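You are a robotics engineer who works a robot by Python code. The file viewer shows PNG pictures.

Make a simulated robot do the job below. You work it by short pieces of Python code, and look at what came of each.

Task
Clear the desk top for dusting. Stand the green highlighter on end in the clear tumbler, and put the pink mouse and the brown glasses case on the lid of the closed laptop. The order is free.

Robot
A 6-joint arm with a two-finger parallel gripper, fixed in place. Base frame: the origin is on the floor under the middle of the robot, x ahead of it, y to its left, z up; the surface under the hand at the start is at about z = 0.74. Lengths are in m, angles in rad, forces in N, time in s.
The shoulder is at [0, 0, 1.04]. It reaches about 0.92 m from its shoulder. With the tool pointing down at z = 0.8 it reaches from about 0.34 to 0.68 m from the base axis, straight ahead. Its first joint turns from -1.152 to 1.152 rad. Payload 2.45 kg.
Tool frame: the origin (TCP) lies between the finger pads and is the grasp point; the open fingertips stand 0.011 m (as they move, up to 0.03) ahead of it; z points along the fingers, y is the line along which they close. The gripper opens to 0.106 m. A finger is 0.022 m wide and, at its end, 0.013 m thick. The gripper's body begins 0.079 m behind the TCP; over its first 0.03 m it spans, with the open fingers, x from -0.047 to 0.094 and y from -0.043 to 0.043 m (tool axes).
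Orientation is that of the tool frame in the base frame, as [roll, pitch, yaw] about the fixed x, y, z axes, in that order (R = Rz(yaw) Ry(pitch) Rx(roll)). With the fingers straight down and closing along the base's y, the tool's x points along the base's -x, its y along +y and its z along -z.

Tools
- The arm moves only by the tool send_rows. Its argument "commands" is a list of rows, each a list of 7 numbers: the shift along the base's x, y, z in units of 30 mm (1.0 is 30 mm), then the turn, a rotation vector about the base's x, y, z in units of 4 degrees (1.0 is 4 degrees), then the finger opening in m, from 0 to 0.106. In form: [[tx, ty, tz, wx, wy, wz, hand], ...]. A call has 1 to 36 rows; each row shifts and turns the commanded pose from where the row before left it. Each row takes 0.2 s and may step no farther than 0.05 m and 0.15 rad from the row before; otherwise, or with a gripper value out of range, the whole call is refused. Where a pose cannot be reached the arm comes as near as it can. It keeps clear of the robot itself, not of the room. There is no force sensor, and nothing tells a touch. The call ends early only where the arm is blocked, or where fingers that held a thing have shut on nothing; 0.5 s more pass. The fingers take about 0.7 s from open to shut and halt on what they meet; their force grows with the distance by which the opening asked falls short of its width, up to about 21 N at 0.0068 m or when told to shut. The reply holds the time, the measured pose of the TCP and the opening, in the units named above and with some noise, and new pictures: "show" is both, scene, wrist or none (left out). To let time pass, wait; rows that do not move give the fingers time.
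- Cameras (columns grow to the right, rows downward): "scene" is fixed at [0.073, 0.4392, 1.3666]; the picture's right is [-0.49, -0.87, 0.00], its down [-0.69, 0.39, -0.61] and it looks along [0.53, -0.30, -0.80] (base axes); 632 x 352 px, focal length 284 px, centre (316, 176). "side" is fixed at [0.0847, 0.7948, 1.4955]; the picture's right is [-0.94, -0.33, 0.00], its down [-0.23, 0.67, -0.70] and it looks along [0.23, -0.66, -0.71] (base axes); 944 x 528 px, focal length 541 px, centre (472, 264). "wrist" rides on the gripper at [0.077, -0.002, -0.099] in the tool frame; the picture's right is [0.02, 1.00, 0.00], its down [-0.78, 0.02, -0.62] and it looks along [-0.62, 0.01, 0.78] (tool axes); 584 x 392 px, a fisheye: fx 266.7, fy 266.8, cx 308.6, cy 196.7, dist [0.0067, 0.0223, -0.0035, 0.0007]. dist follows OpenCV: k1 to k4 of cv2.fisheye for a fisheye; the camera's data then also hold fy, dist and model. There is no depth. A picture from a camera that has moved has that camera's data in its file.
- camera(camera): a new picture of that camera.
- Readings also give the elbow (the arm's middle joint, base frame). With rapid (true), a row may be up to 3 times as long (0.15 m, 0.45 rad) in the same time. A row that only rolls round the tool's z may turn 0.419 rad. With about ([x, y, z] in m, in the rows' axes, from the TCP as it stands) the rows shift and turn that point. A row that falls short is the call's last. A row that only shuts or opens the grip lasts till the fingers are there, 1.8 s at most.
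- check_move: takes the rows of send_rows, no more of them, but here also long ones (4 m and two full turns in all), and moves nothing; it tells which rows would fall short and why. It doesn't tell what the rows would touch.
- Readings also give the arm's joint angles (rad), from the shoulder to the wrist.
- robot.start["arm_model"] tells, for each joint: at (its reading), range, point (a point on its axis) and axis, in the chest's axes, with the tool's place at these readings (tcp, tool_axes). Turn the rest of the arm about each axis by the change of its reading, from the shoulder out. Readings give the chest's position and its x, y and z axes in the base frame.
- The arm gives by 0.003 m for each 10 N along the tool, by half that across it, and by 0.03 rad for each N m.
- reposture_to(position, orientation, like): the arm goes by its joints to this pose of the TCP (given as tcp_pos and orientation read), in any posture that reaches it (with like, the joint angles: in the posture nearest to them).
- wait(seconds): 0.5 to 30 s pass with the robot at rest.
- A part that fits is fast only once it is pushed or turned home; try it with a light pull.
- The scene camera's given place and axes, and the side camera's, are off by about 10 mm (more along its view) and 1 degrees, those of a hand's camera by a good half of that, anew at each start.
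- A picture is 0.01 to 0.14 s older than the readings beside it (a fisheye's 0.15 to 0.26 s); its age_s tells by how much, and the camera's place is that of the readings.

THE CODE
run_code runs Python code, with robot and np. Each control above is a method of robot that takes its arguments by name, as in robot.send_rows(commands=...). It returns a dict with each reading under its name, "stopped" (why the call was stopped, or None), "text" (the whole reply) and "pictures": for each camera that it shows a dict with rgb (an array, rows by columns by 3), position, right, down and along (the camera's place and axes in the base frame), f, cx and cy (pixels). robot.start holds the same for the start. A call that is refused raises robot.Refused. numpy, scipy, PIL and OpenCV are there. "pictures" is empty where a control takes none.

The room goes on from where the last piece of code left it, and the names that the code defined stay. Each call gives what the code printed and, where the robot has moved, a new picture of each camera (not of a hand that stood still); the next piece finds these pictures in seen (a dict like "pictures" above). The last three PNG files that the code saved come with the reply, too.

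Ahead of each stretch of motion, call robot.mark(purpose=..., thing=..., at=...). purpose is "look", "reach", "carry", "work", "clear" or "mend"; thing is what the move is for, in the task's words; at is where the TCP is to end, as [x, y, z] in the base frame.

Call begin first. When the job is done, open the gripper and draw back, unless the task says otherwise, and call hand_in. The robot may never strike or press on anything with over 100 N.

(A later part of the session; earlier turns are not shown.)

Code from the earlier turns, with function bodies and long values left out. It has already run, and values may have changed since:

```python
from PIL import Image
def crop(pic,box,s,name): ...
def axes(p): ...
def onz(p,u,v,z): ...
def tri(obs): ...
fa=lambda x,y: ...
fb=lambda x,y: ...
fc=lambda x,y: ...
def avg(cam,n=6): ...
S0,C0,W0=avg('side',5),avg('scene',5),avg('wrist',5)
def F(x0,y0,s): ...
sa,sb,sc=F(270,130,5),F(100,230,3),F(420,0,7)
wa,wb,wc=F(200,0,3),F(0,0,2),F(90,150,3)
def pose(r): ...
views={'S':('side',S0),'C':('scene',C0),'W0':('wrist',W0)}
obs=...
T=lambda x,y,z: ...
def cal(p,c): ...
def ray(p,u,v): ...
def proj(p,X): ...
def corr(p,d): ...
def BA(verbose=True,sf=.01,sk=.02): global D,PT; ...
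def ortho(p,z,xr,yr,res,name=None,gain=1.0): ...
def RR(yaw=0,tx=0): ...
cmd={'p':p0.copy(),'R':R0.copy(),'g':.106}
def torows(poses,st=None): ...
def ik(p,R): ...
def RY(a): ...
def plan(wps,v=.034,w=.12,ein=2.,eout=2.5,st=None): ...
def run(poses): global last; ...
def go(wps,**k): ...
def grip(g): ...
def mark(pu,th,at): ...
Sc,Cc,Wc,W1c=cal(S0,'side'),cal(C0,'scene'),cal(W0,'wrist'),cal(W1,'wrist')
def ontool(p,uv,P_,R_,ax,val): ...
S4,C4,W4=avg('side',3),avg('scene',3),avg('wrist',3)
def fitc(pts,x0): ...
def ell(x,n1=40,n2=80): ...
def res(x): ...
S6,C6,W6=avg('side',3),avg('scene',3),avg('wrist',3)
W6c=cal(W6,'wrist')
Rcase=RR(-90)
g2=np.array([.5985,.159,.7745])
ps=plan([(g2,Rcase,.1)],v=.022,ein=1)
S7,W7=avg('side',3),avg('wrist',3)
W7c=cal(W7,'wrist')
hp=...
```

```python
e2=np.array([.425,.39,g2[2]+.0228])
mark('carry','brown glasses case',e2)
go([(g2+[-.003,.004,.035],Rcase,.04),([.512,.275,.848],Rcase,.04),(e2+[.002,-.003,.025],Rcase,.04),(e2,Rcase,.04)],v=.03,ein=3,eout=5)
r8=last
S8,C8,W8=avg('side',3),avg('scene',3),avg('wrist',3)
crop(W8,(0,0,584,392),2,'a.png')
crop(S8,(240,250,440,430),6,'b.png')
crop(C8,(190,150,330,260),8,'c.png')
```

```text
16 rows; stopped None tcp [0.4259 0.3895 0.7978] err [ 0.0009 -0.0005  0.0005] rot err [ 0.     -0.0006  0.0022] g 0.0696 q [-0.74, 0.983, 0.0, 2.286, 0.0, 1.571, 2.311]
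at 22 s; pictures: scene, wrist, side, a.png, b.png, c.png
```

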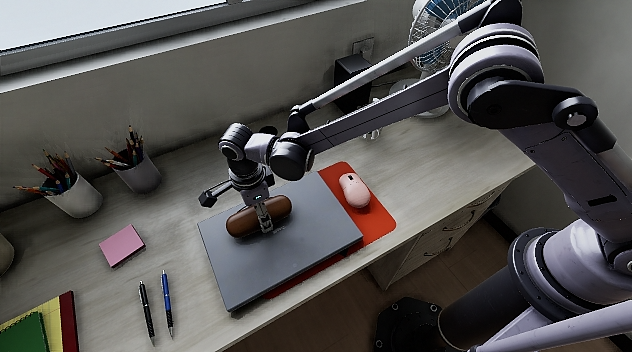

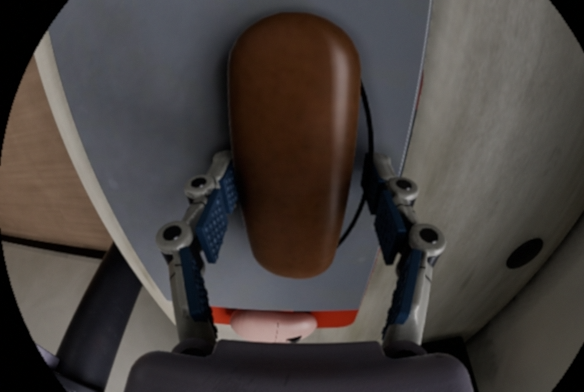

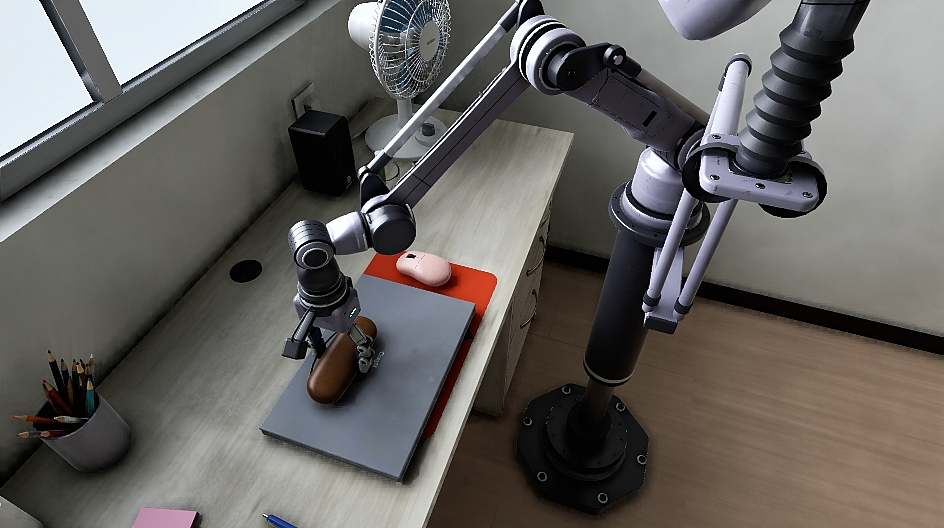

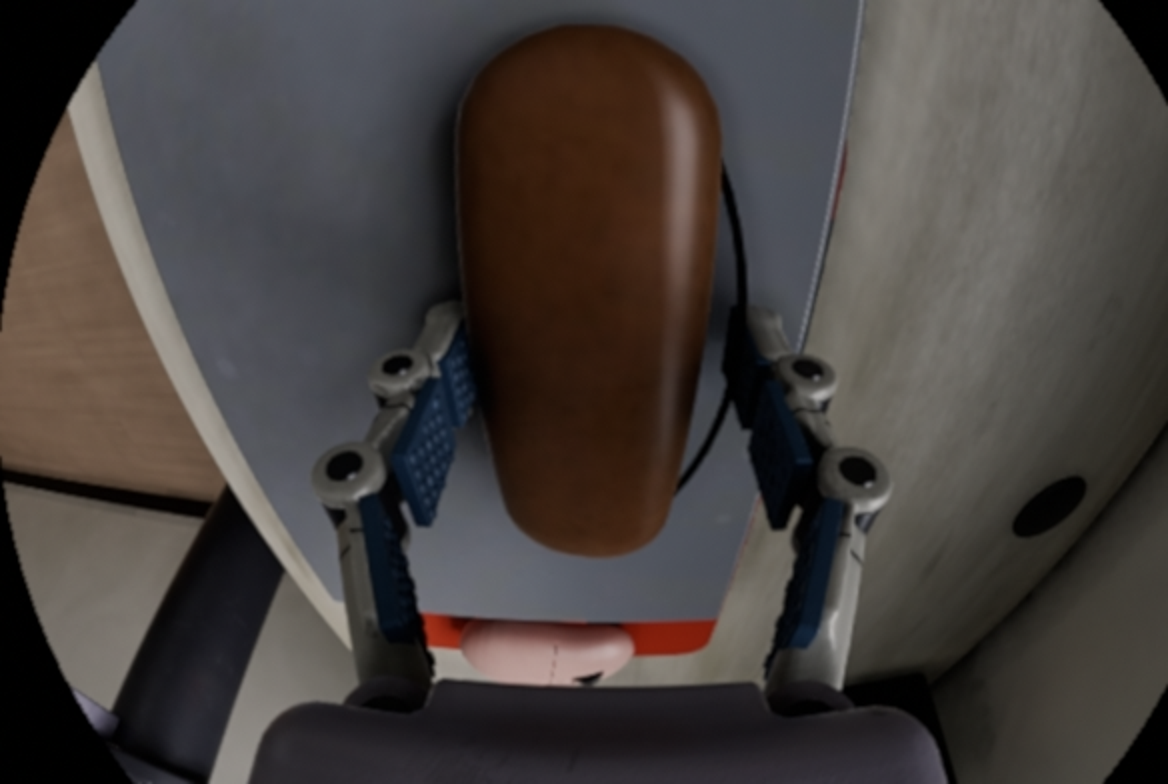

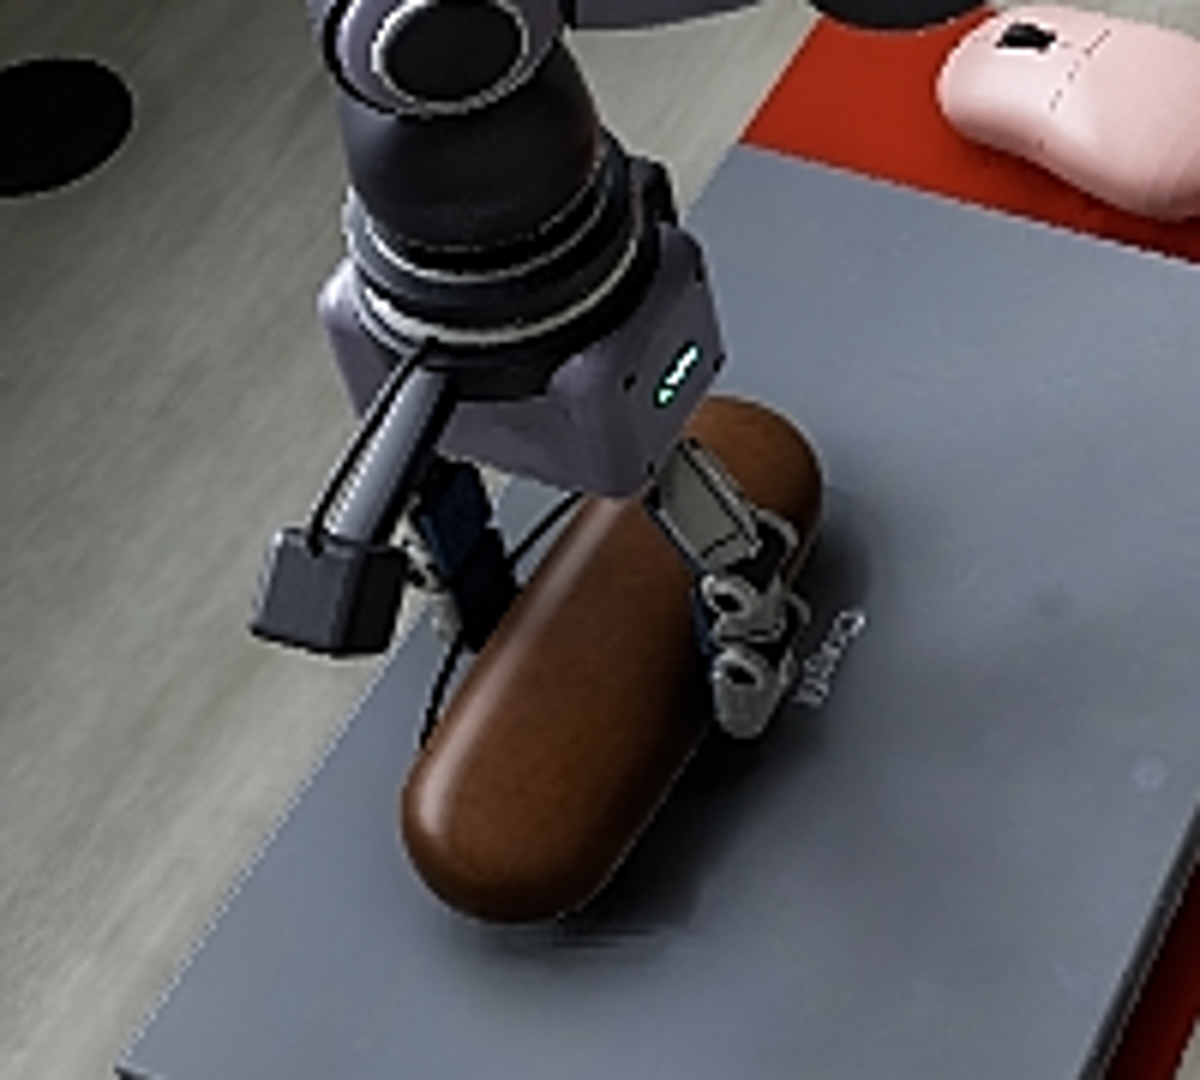

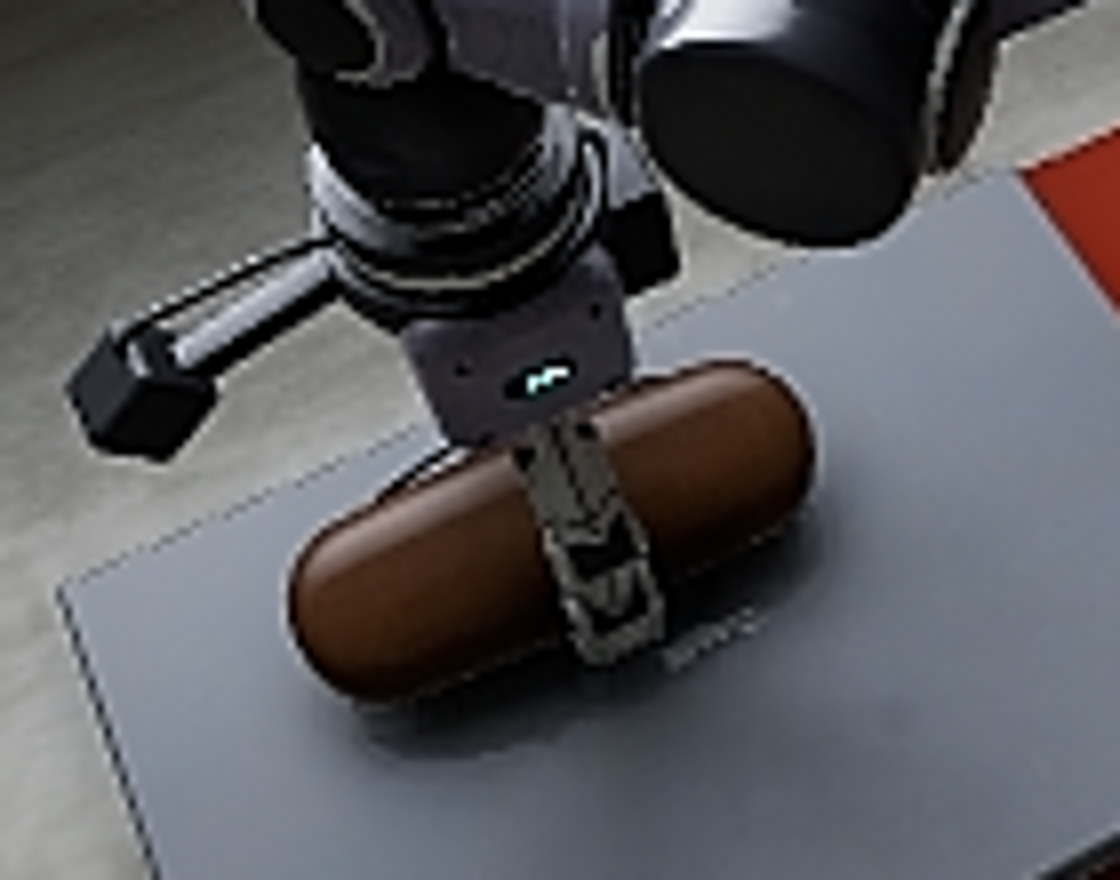

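```python
Rm=RR(-9)
g3=np.array([.378,.144,.772])
up=e2+[-.001,-.003,.052]
mark('clear','brown glasses case',up)
run([(e2,Rcase,.092)]+plan([(up,Rcase,.092)],v=.026,st={'p':e2,'R':Rcase,'g':.092},ein=1.5,eout=1))
mark('reach','pink mouse',g3)
go([([.402,.27,.866],RR(-48),.082),([g3[0],g3[1],.826],Rm,.072)],ein=1.5)
r9=last
S9,C9,W9=avg('side',3),avg('scene',3),avg('wrist',4)
crop(W9,(0,0,584,392),2,'a.png')
W9c=cal(W9,'wrist')
ortho(W9c,.755,(.31,.47),(.08,.23),.00016,'b.png',1.3);
crop(S9,(360,190,500,320),8,'c.png')
```

```text
5 rows; stopped None tcp [0.4254 0.3872 0.8494] err [0.0014 0.0002 0.0001] rot err [-0.      0.0016  0.0022] g 0.0914 q [-0.74, 0.874, 0.0, 2.182, 0.0, 1.573, 2.309]
14 rows; stopped None tcp [0.3783 0.1439 0.824 ] err [ 0.0003 -0.0001 -0.002 ] rot err [ 0.0011 -0.0032  0.0035] g 0.0719 q [-0.365, 0.564, 0.0, 2.642, 0.002, 1.569, 0.52]
at 27 s; pictures: scene, wrist, side, a.png, b.png, c.png
```

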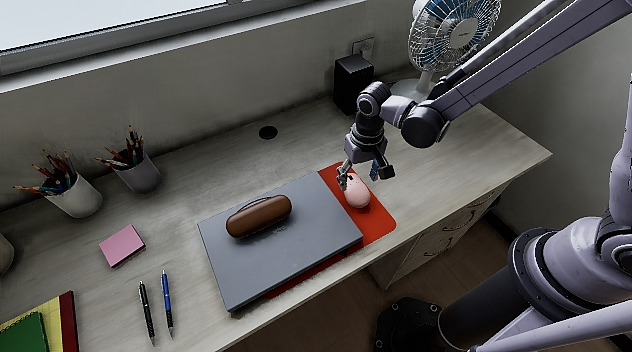

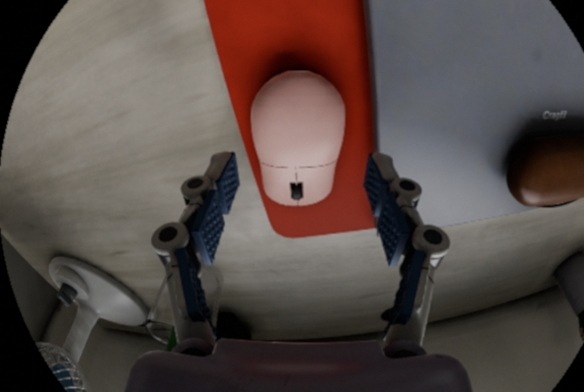

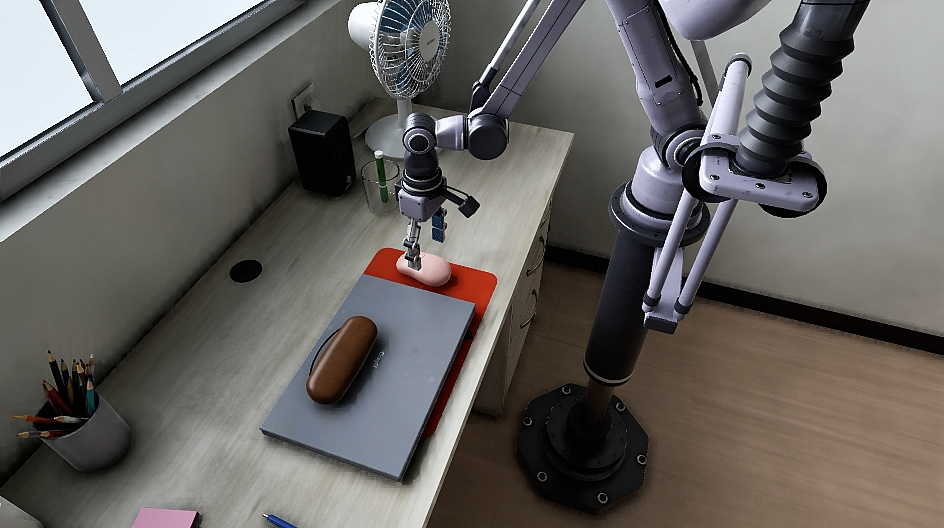

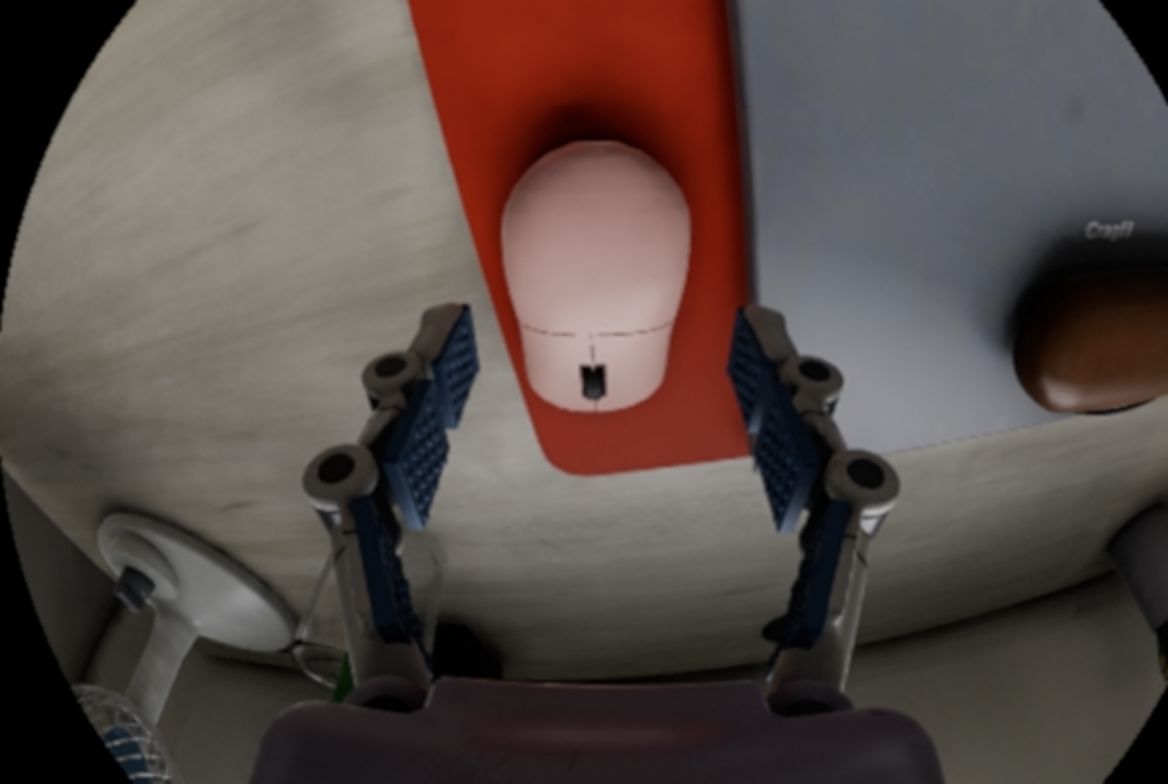

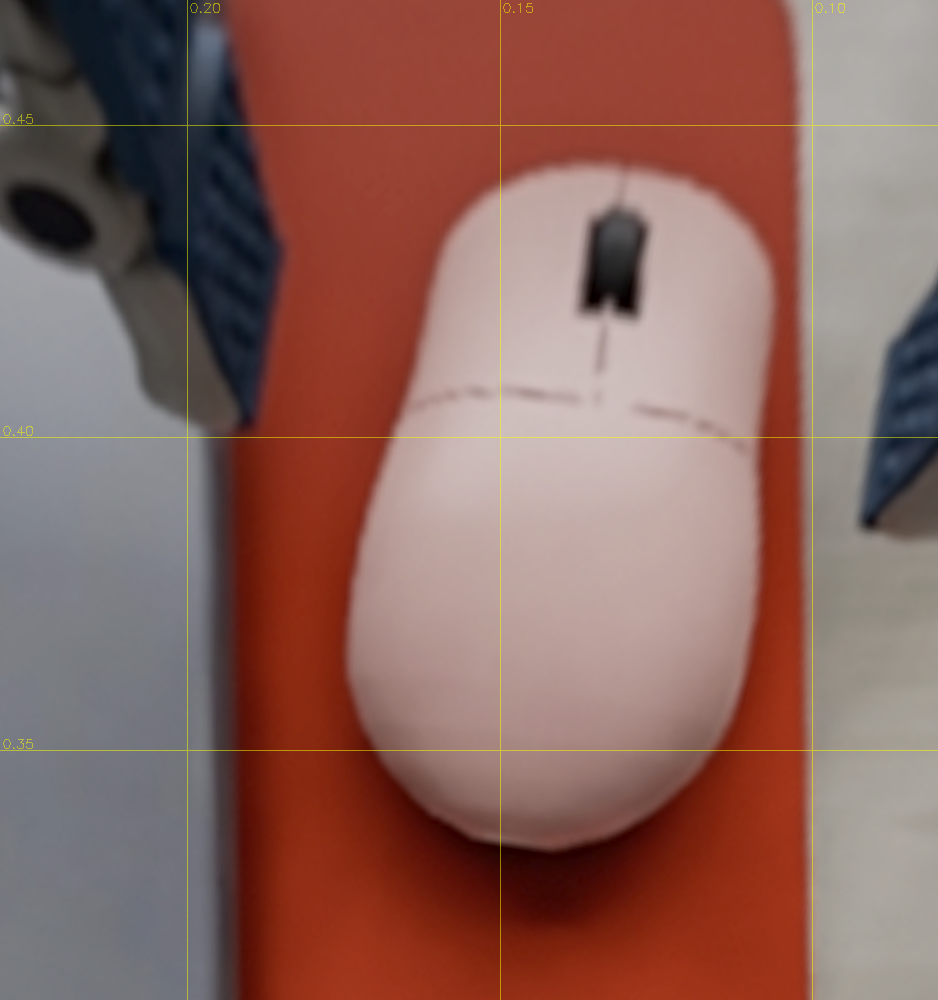

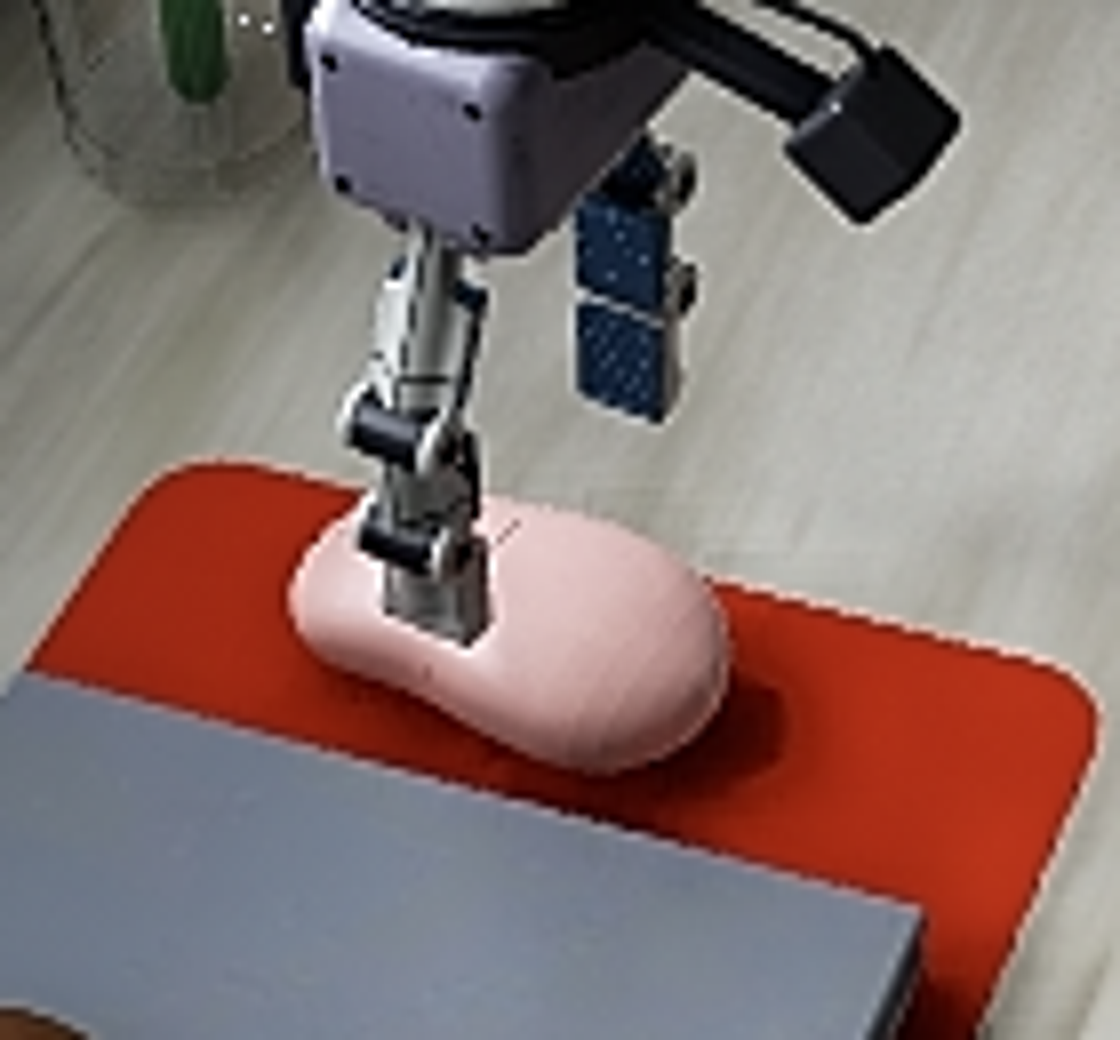

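```python
p9,R9=pose(r9)
for uv in [(469,304),(740,307)]: print(ontool(W9c,wb(*uv),p9,R9,0,.0105))
for uv in [(479,369),(727,370)]: print(ontool(W9c,wb(*uv),p9,R9,0,-.0105))
print('outer',[ontool(W9c,wb(*uv),p9,R9,0,.0105) for uv in [(783,316),(795,350)]])
for z in [.75,.756]:
    print('mouse',z,[(onz(W9c,*wb(*uv),z)-p9)@R9 for uv in [(502,230),(691,230),(506,275),(686,275),(520,325),(673,325),(597,140),(596,412)]])
print('lap',[(onz(W9c,*wb(*uv),.761)-p9)@R9 for uv in [(750,150),(756,230),(759,290)]])
print('lapbot',[(onz(W9c,*wb(*uv),.743)-p9)@R9 for uv in [(740,150),(746,230),(748,290)]])
print(tri([(cal(views[v][1],views[v][0]),*uv) for v,uv in obs['wheel'].items()]+[(W9c,*wb(593,381))]))
print(tri([(cal(views[v][1],views[v][0]),*uv) for v,uv in obs['logo'].items()]+[(W9c,*wb(1109,230))]))
for z in [.738,.74,.742,.744]: print(z,onz(W9c,*wb(680,466),z),onz(W7c,*wb(275,250),z),onz(Wc,*wa(650,495),z))
```

```text
[ 0.0105 -0.0356  0.0234]
[0.0105 0.0363 0.0224]
[-0.0105 -0.0356  0.0228]
[-0.0105  0.0355  0.023 ]
outer [array([0.0105, 0.0472, 0.0184]), array([0.0105, 0.0459, 0.0025])]
mouse 0.75 [array([ 0.012 , -0.0357,  0.0739]), array([0.012 , 0.0295, 0.074 ]), array([-0.0056, -0.0358,  0.074 ]), array([-0.0055,  0.029 ,  0.0741]), array([-0.0269, -0.0325,  0.074 ]), array([-0.0267,  0.0257,  0.0741]), array([ 0.043 , -0.0027,  0.0739]), array([-0.0703, -0.004 ,  0.0742])]
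mouse 0.756 [array([ 0.0142, -0.0343,  0.0679]), array([0.0143, 0.0285, 0.068 ]), array([-0.0027, -0.0345,  0.068 ]), array([-0.0026,  0.0281,  0.0681]), array([-0.0233, -0.0313,  0.068 ]), array([-0.0231,  0.0249,  0.0681]), array([ 0.0442, -0.0025,  0.0679]), array([-0.0652, -0.0038,  0.0682])]
lap [array([0.044 , 0.0442, 0.0629]), array([0.0173, 0.0493, 0.063 ]), array([-0.005 ,  0.0535,  0.0631])]
lapbot [array([0.04  , 0.0454, 0.081 ]), array([0.0103, 0.0508, 0.0811]), array([-0.0144,  0.0548,  0.0811])]
(array([0.4169, 0.136 , 0.7709]), [array([-0.2,  1.2]), array([0.1, 0.5]), array([-0.2, -0.2]), array([-0.6,  4.1]), array([1.3, 0.8]), array([3. , 1.5])])
(array([0.3763, 0.3602, 0.7624]), [array([0.7, 0.5]), array([0.1, 0.1]), array([-0.6, -1.2]), array([1.3, 4.2])])
0.738 [0.4994 0.1631 0.738 ] [0.5004 0.1839 0.738 ] [0.5006 0.1663 0.738 ]
0.74 [0.4972 0.163  0.74  ] [0.502  0.1846 0.74  ] [0.4994 0.1652 0.74  ]
0.742 [0.4951 0.163  0.742 ] [0.5035 0.1854 0.742 ] [0.4981 0.1642 0.742 ]
0.744 [0.4929 0.1629 0.744 ] [0.505  0.1862 0.744 ] [0.4969 0.1632 0.744 ]
at 27 s; pictures: none, as the robot has not moved
```

```python
g3=cmd['p']+Rm@np.array([-.002,-.0033,0]);g3[2]=.7725
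mark('reach','pink mouse',g3)
ps=plan([(g3+[0,0,.03],Rm,.072),(g3,Rm,.072)],v=.018,ein=1)
run(ps+[(g3,Rm,.04)])
r10=last
S10,W10=avg('side',3),avg('wrist',3)
crop(W10,(0,0,584,392),2,'a.png')
crop(S10,(360,190,500,320),8,'c.png')
```

```text
6 rows; stopped None tcp [0.38   0.1404 0.7706] err [ 0.0005 -0.     -0.0019] rot err [-0.0017 -0.0007 -0.0015] g 0.0617 q [-0.354, 0.744, 0.0, 2.812, 0.0, 1.569, 0.511]
at 29 s; pictures: scene, wrist, side, a.png, c.png
```

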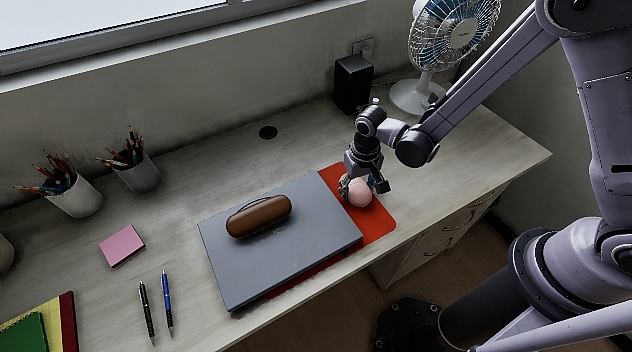

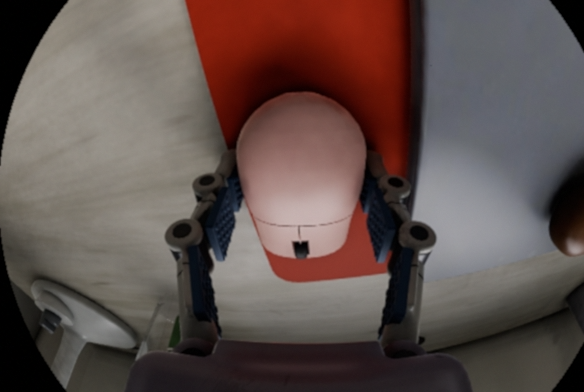

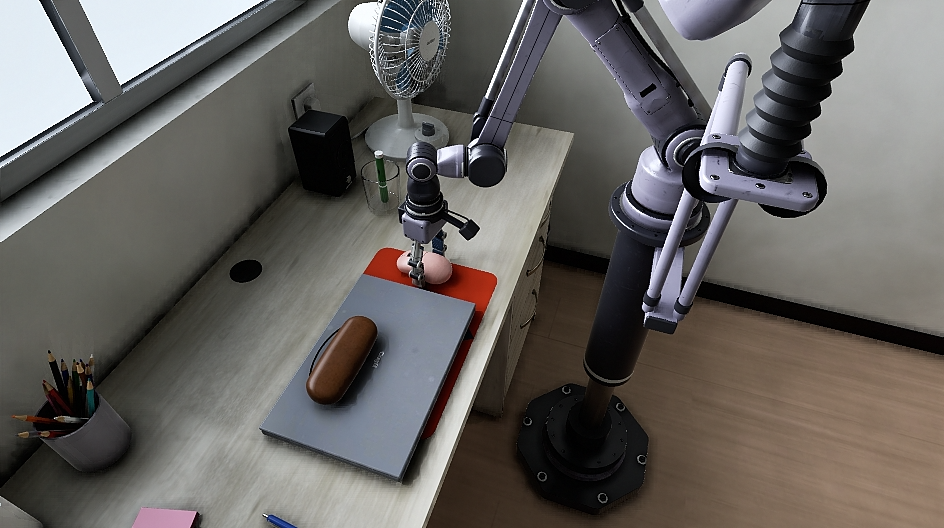

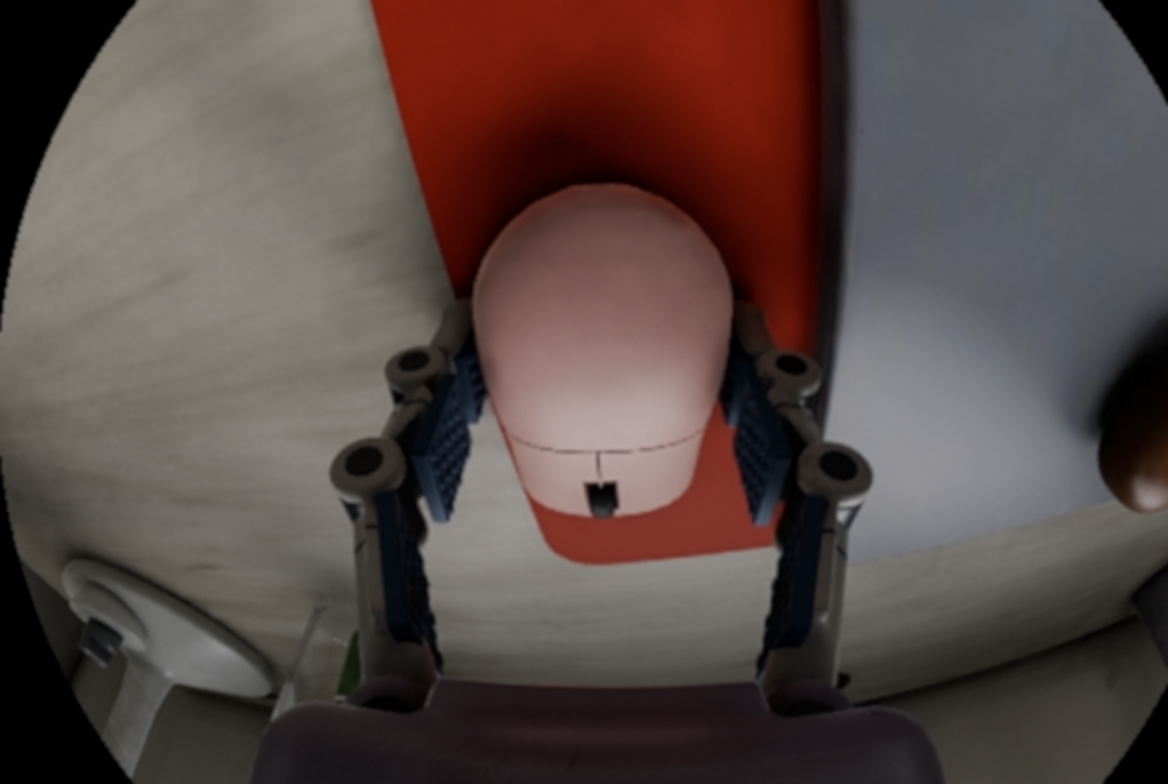

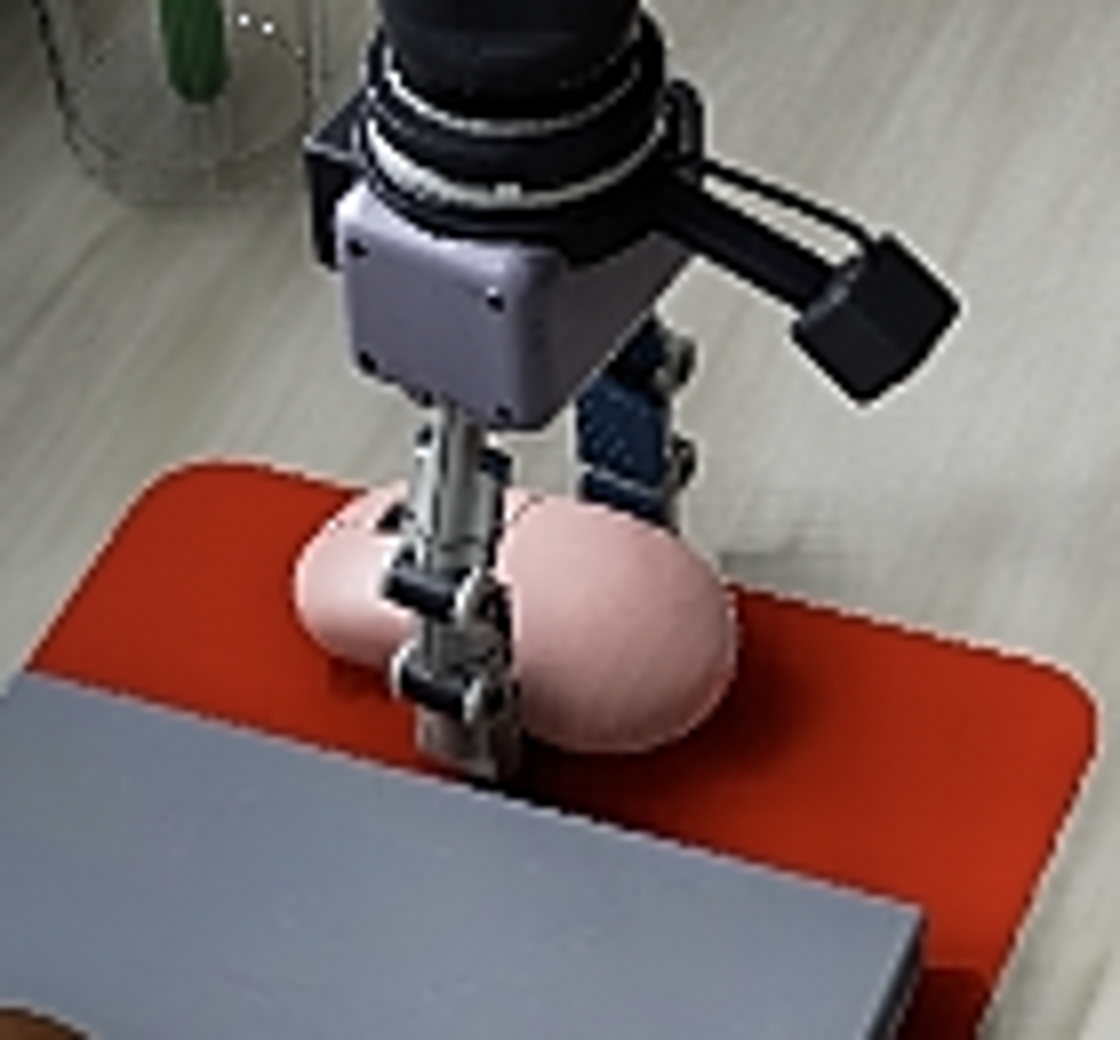

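```python
C10=avg('scene',3);W10c=cal(W10,'wrist');p10,R10=pose(r10)
s9=F(360,190,8)
print('before',[onz(W9c,*wb(*uv),z) for uv,z in [((593,381),.771),((592,335),.775),((597,140),.752)]])
print('after',[onz(W10c,*wb(*uv),z) for uv,z in [((602,499),.771),((598,452),.775),((605,183),.752)]])
print('pad right edge',onz(W9c,*wb(440,120),.74),onz(W10c,*wb(402,120),.74),'front',onz(W9c,*wb(680,466),.74),onz(W10c,*wb(700,556),.74))
print('screws',[ontool(Sc,s9(*uv),p9,R9,1,.042) for uv in [(328,62),(472,110)]],[ontool(Sc,s9(*uv),p10,R10,1,.042) for uv in [(356,246),(495,300)]])
im=np.hstack([C0['rgb'][155:225,325:395],C10['rgb'][155:225,325:395]]);Image.fromarray(im).resize((1400,700),Image.BICUBIC).save('a.png')
im=np.hstack([S0['rgb'][235:305,390:460],S10['rgb'][235:305,390:460]]);Image.fromarray(im).resize((1400,700),Image.BICUBIC).save('b.png')
```

```text
before [array([0.4151, 0.1342, 0.771 ]), array([0.3934, 0.1377, 0.775 ]), array([0.3353, 0.1481, 0.752 ])]
after [array([0.419 , 0.1339, 0.771 ]), array([0.396 , 0.1367, 0.775 ]), array([0.3363, 0.1477, 0.752 ])]
pad right edge [0.3198 0.0959 0.74  ] [0.313  0.1006 0.74  ] front [0.4972 0.163  0.74  ] [0.501 0.163 0.74 ]
screws [array([-0.015 ,  0.042 , -0.1287]), array([ 0.0183,  0.042 , -0.1296])] [array([-0.0123,  0.042 , -0.1322]), array([ 0.0212,  0.042 , -0.1317])]
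at 29 s; pictures: a.png, b.png
```

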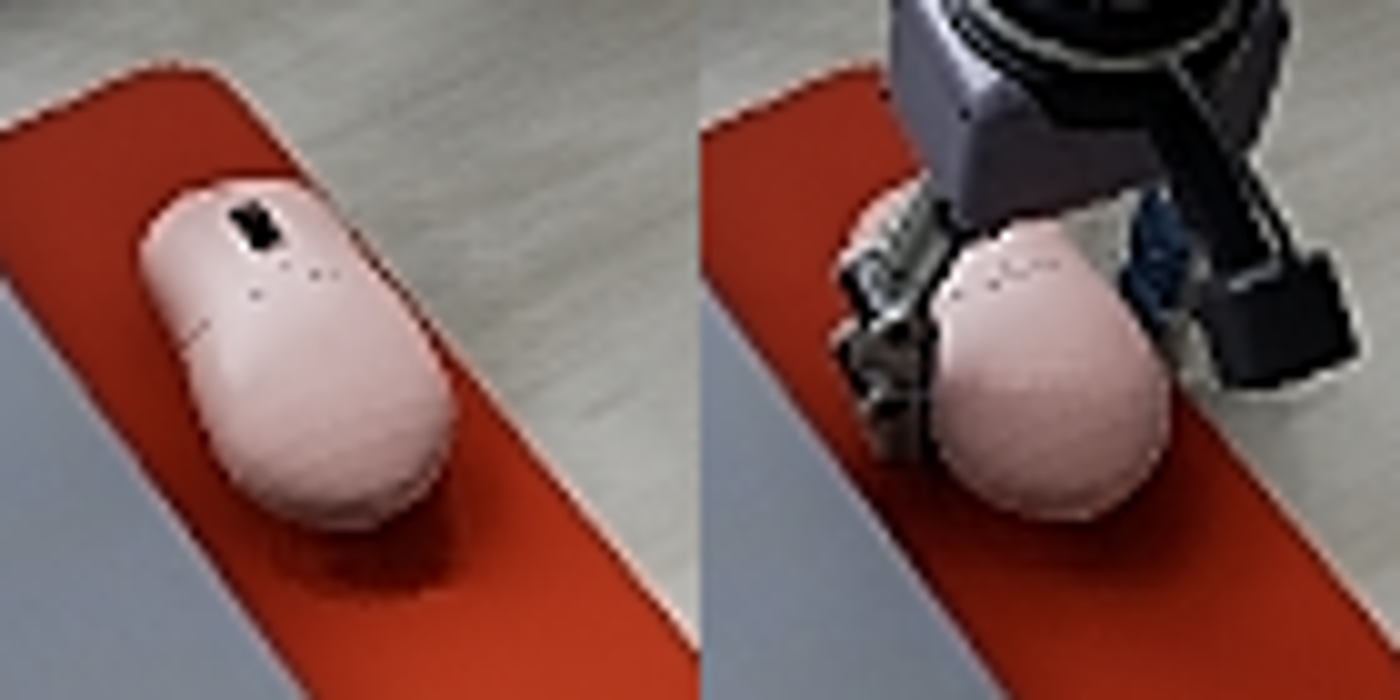

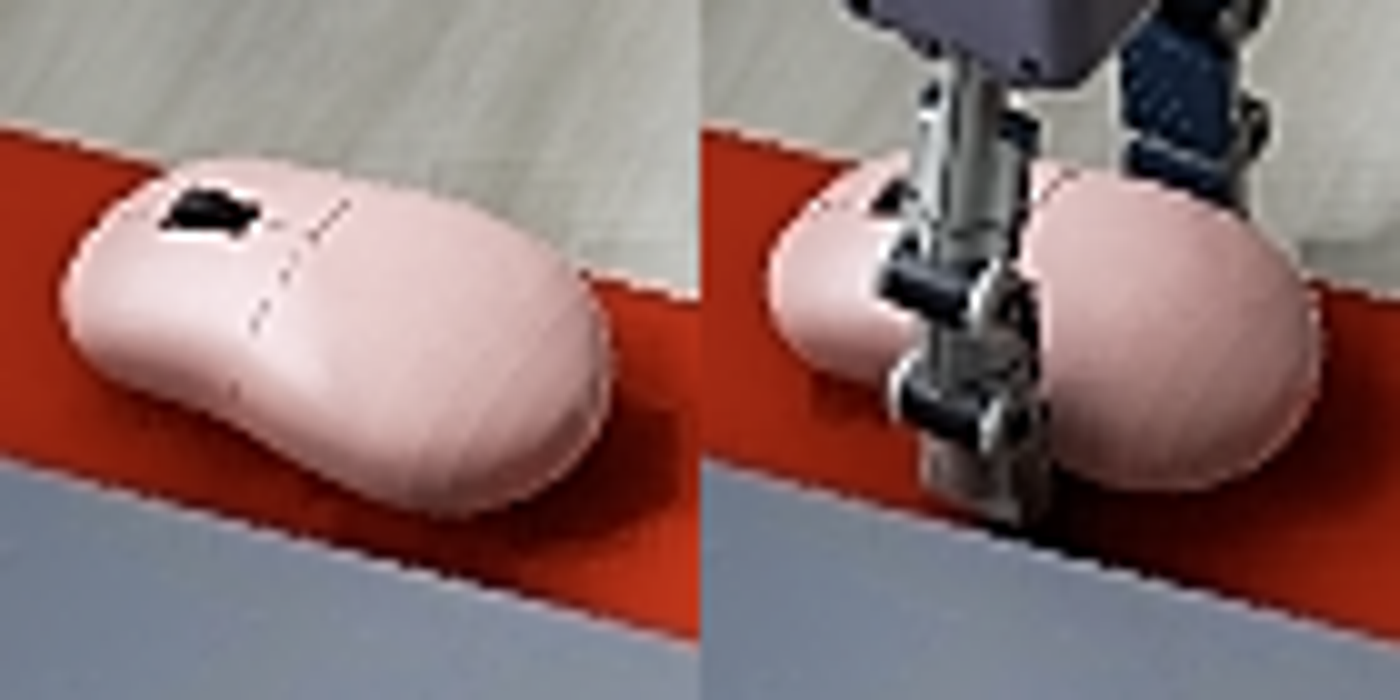

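```python
e3=np.array([.346,.264,g3[2]+.0195])
mark('carry','pink mouse',e3)
go([(g3+[0,0,.034],Rm,.04),([.363,.202,.83],Rm,.04),(e3+[0,-.002,.018],Rm,.04),(e3,Rm,.04)],v=.024,ein=3,eout=5)
r11=last
S11,W11=avg('side',3),avg('wrist',3)
crop(W11,(0,0,584,392),2,'a.png')
crop(S11,(330,230,490,380),7,'c.png')
```

```text
12 rows; stopped None tcp [0.347  0.2637 0.7931] err [ 0.001  -0.0003  0.0011] rot err [ 0.0007  0.0009 -0.0005] g 0.0617 q [-0.651, 0.714, 0.0, 2.669, 0.0, 1.571, 0.808]
at 31 s; pictures: scene, wrist, side, a.png, c.png
```

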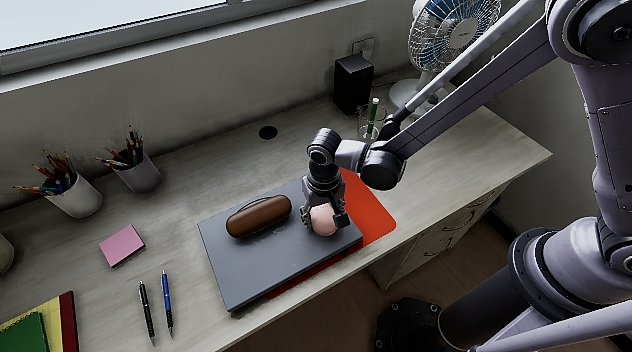

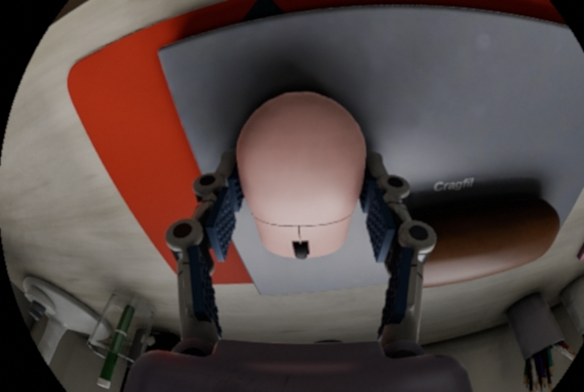

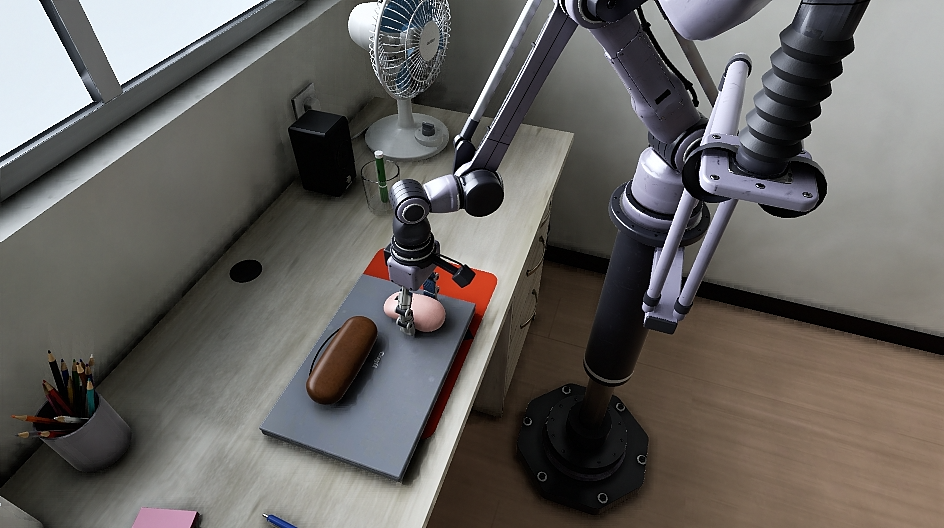

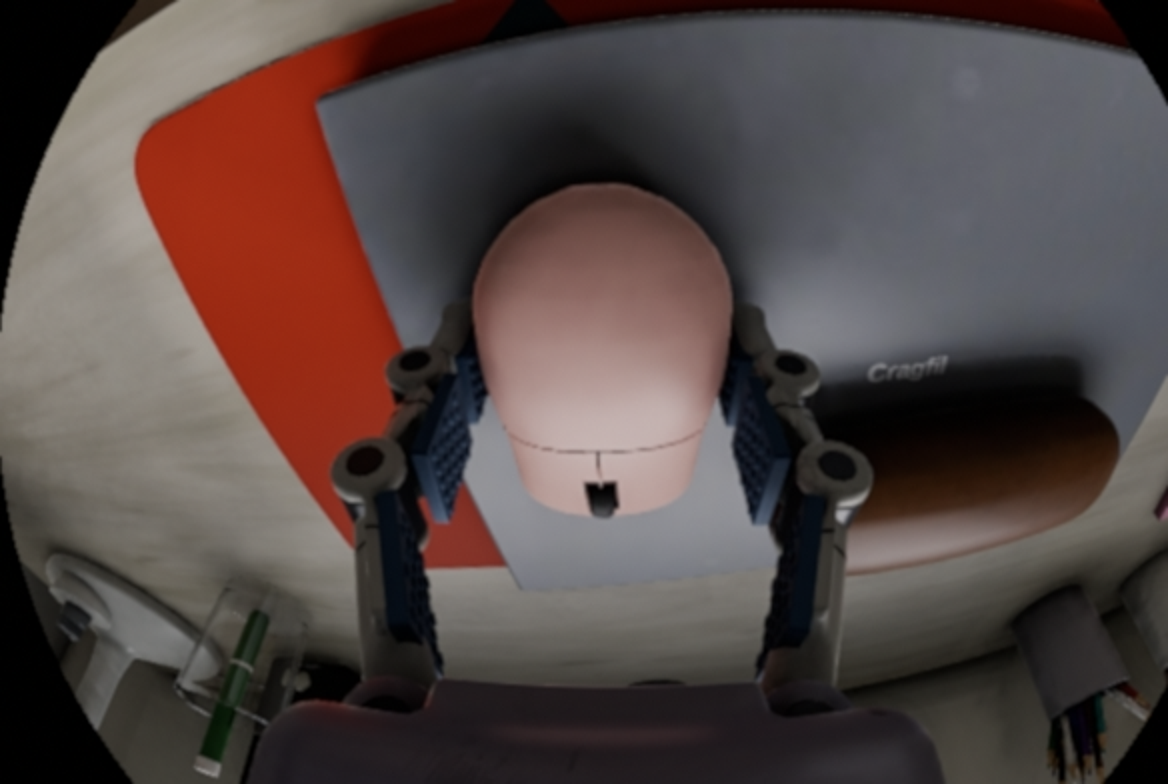

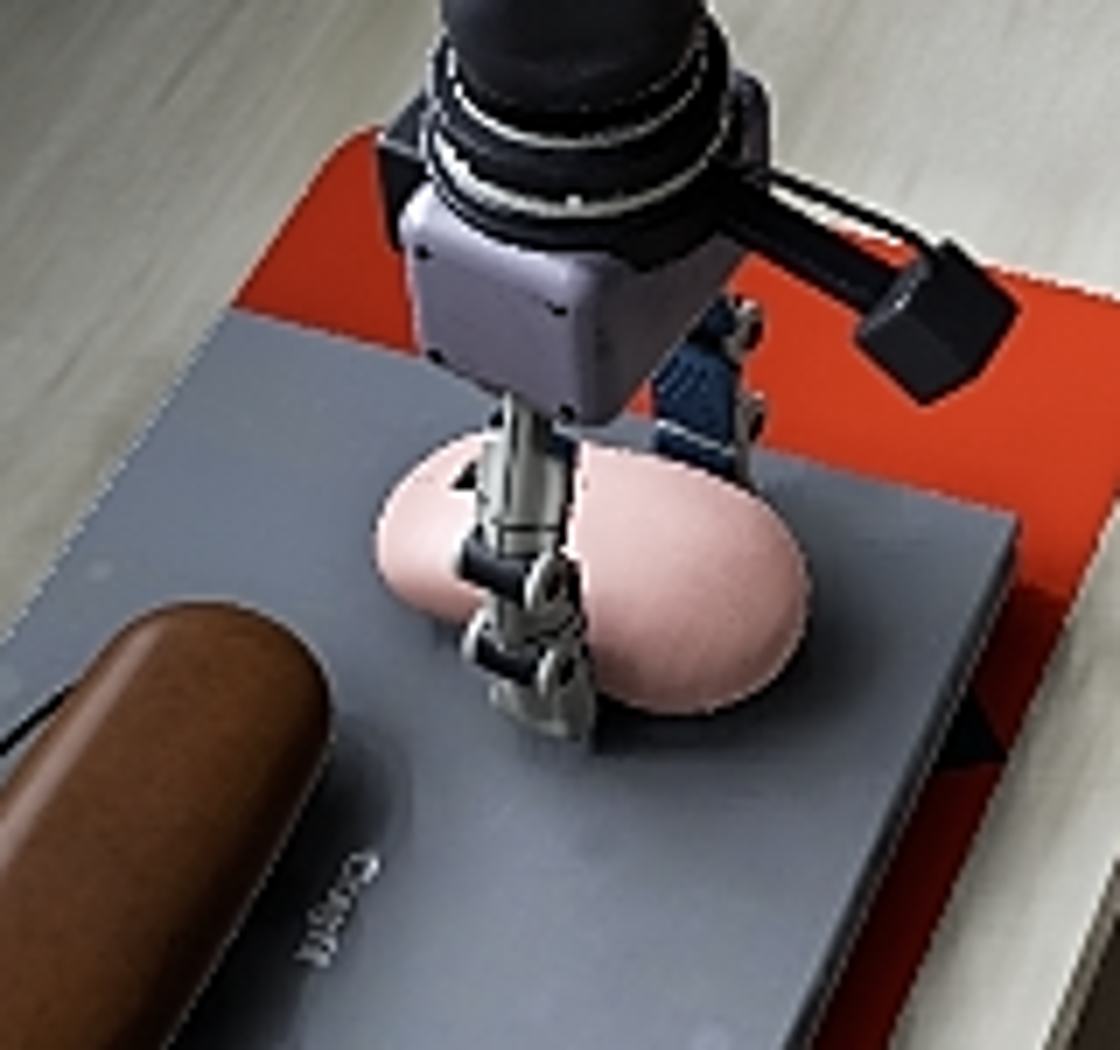

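```python
fin=e3+[0,0,.14]
mark('clear','pink mouse',fin)
run([(e3,Rm,.086)]+plan([(fin,Rm,.106)],v=.032,st={'p':e3,'R':Rm,'g':.086}))
S12,C12,W12=avg('side',3),avg('scene',3),avg('wrist',3)
crop(W12,(0,0,584,392),2,'a.png')
crop(S12,(240,100,540,500),3,'b.png')
crop(C12,(180,60,460,330),4,'c.png')
```

```text
8 rows; stopped None tcp [0.3456 0.2647 0.9322] err [-0.0004  0.0007  0.0002] rot err [-0.0016  0.0003 -0.0025] g 0.1048 q [-0.653, 0.351, 0.0, 2.222, 0.0, 1.573, 0.81]
at 34 s; pictures: scene, wrist, side, a.png, b.png, c.png
```

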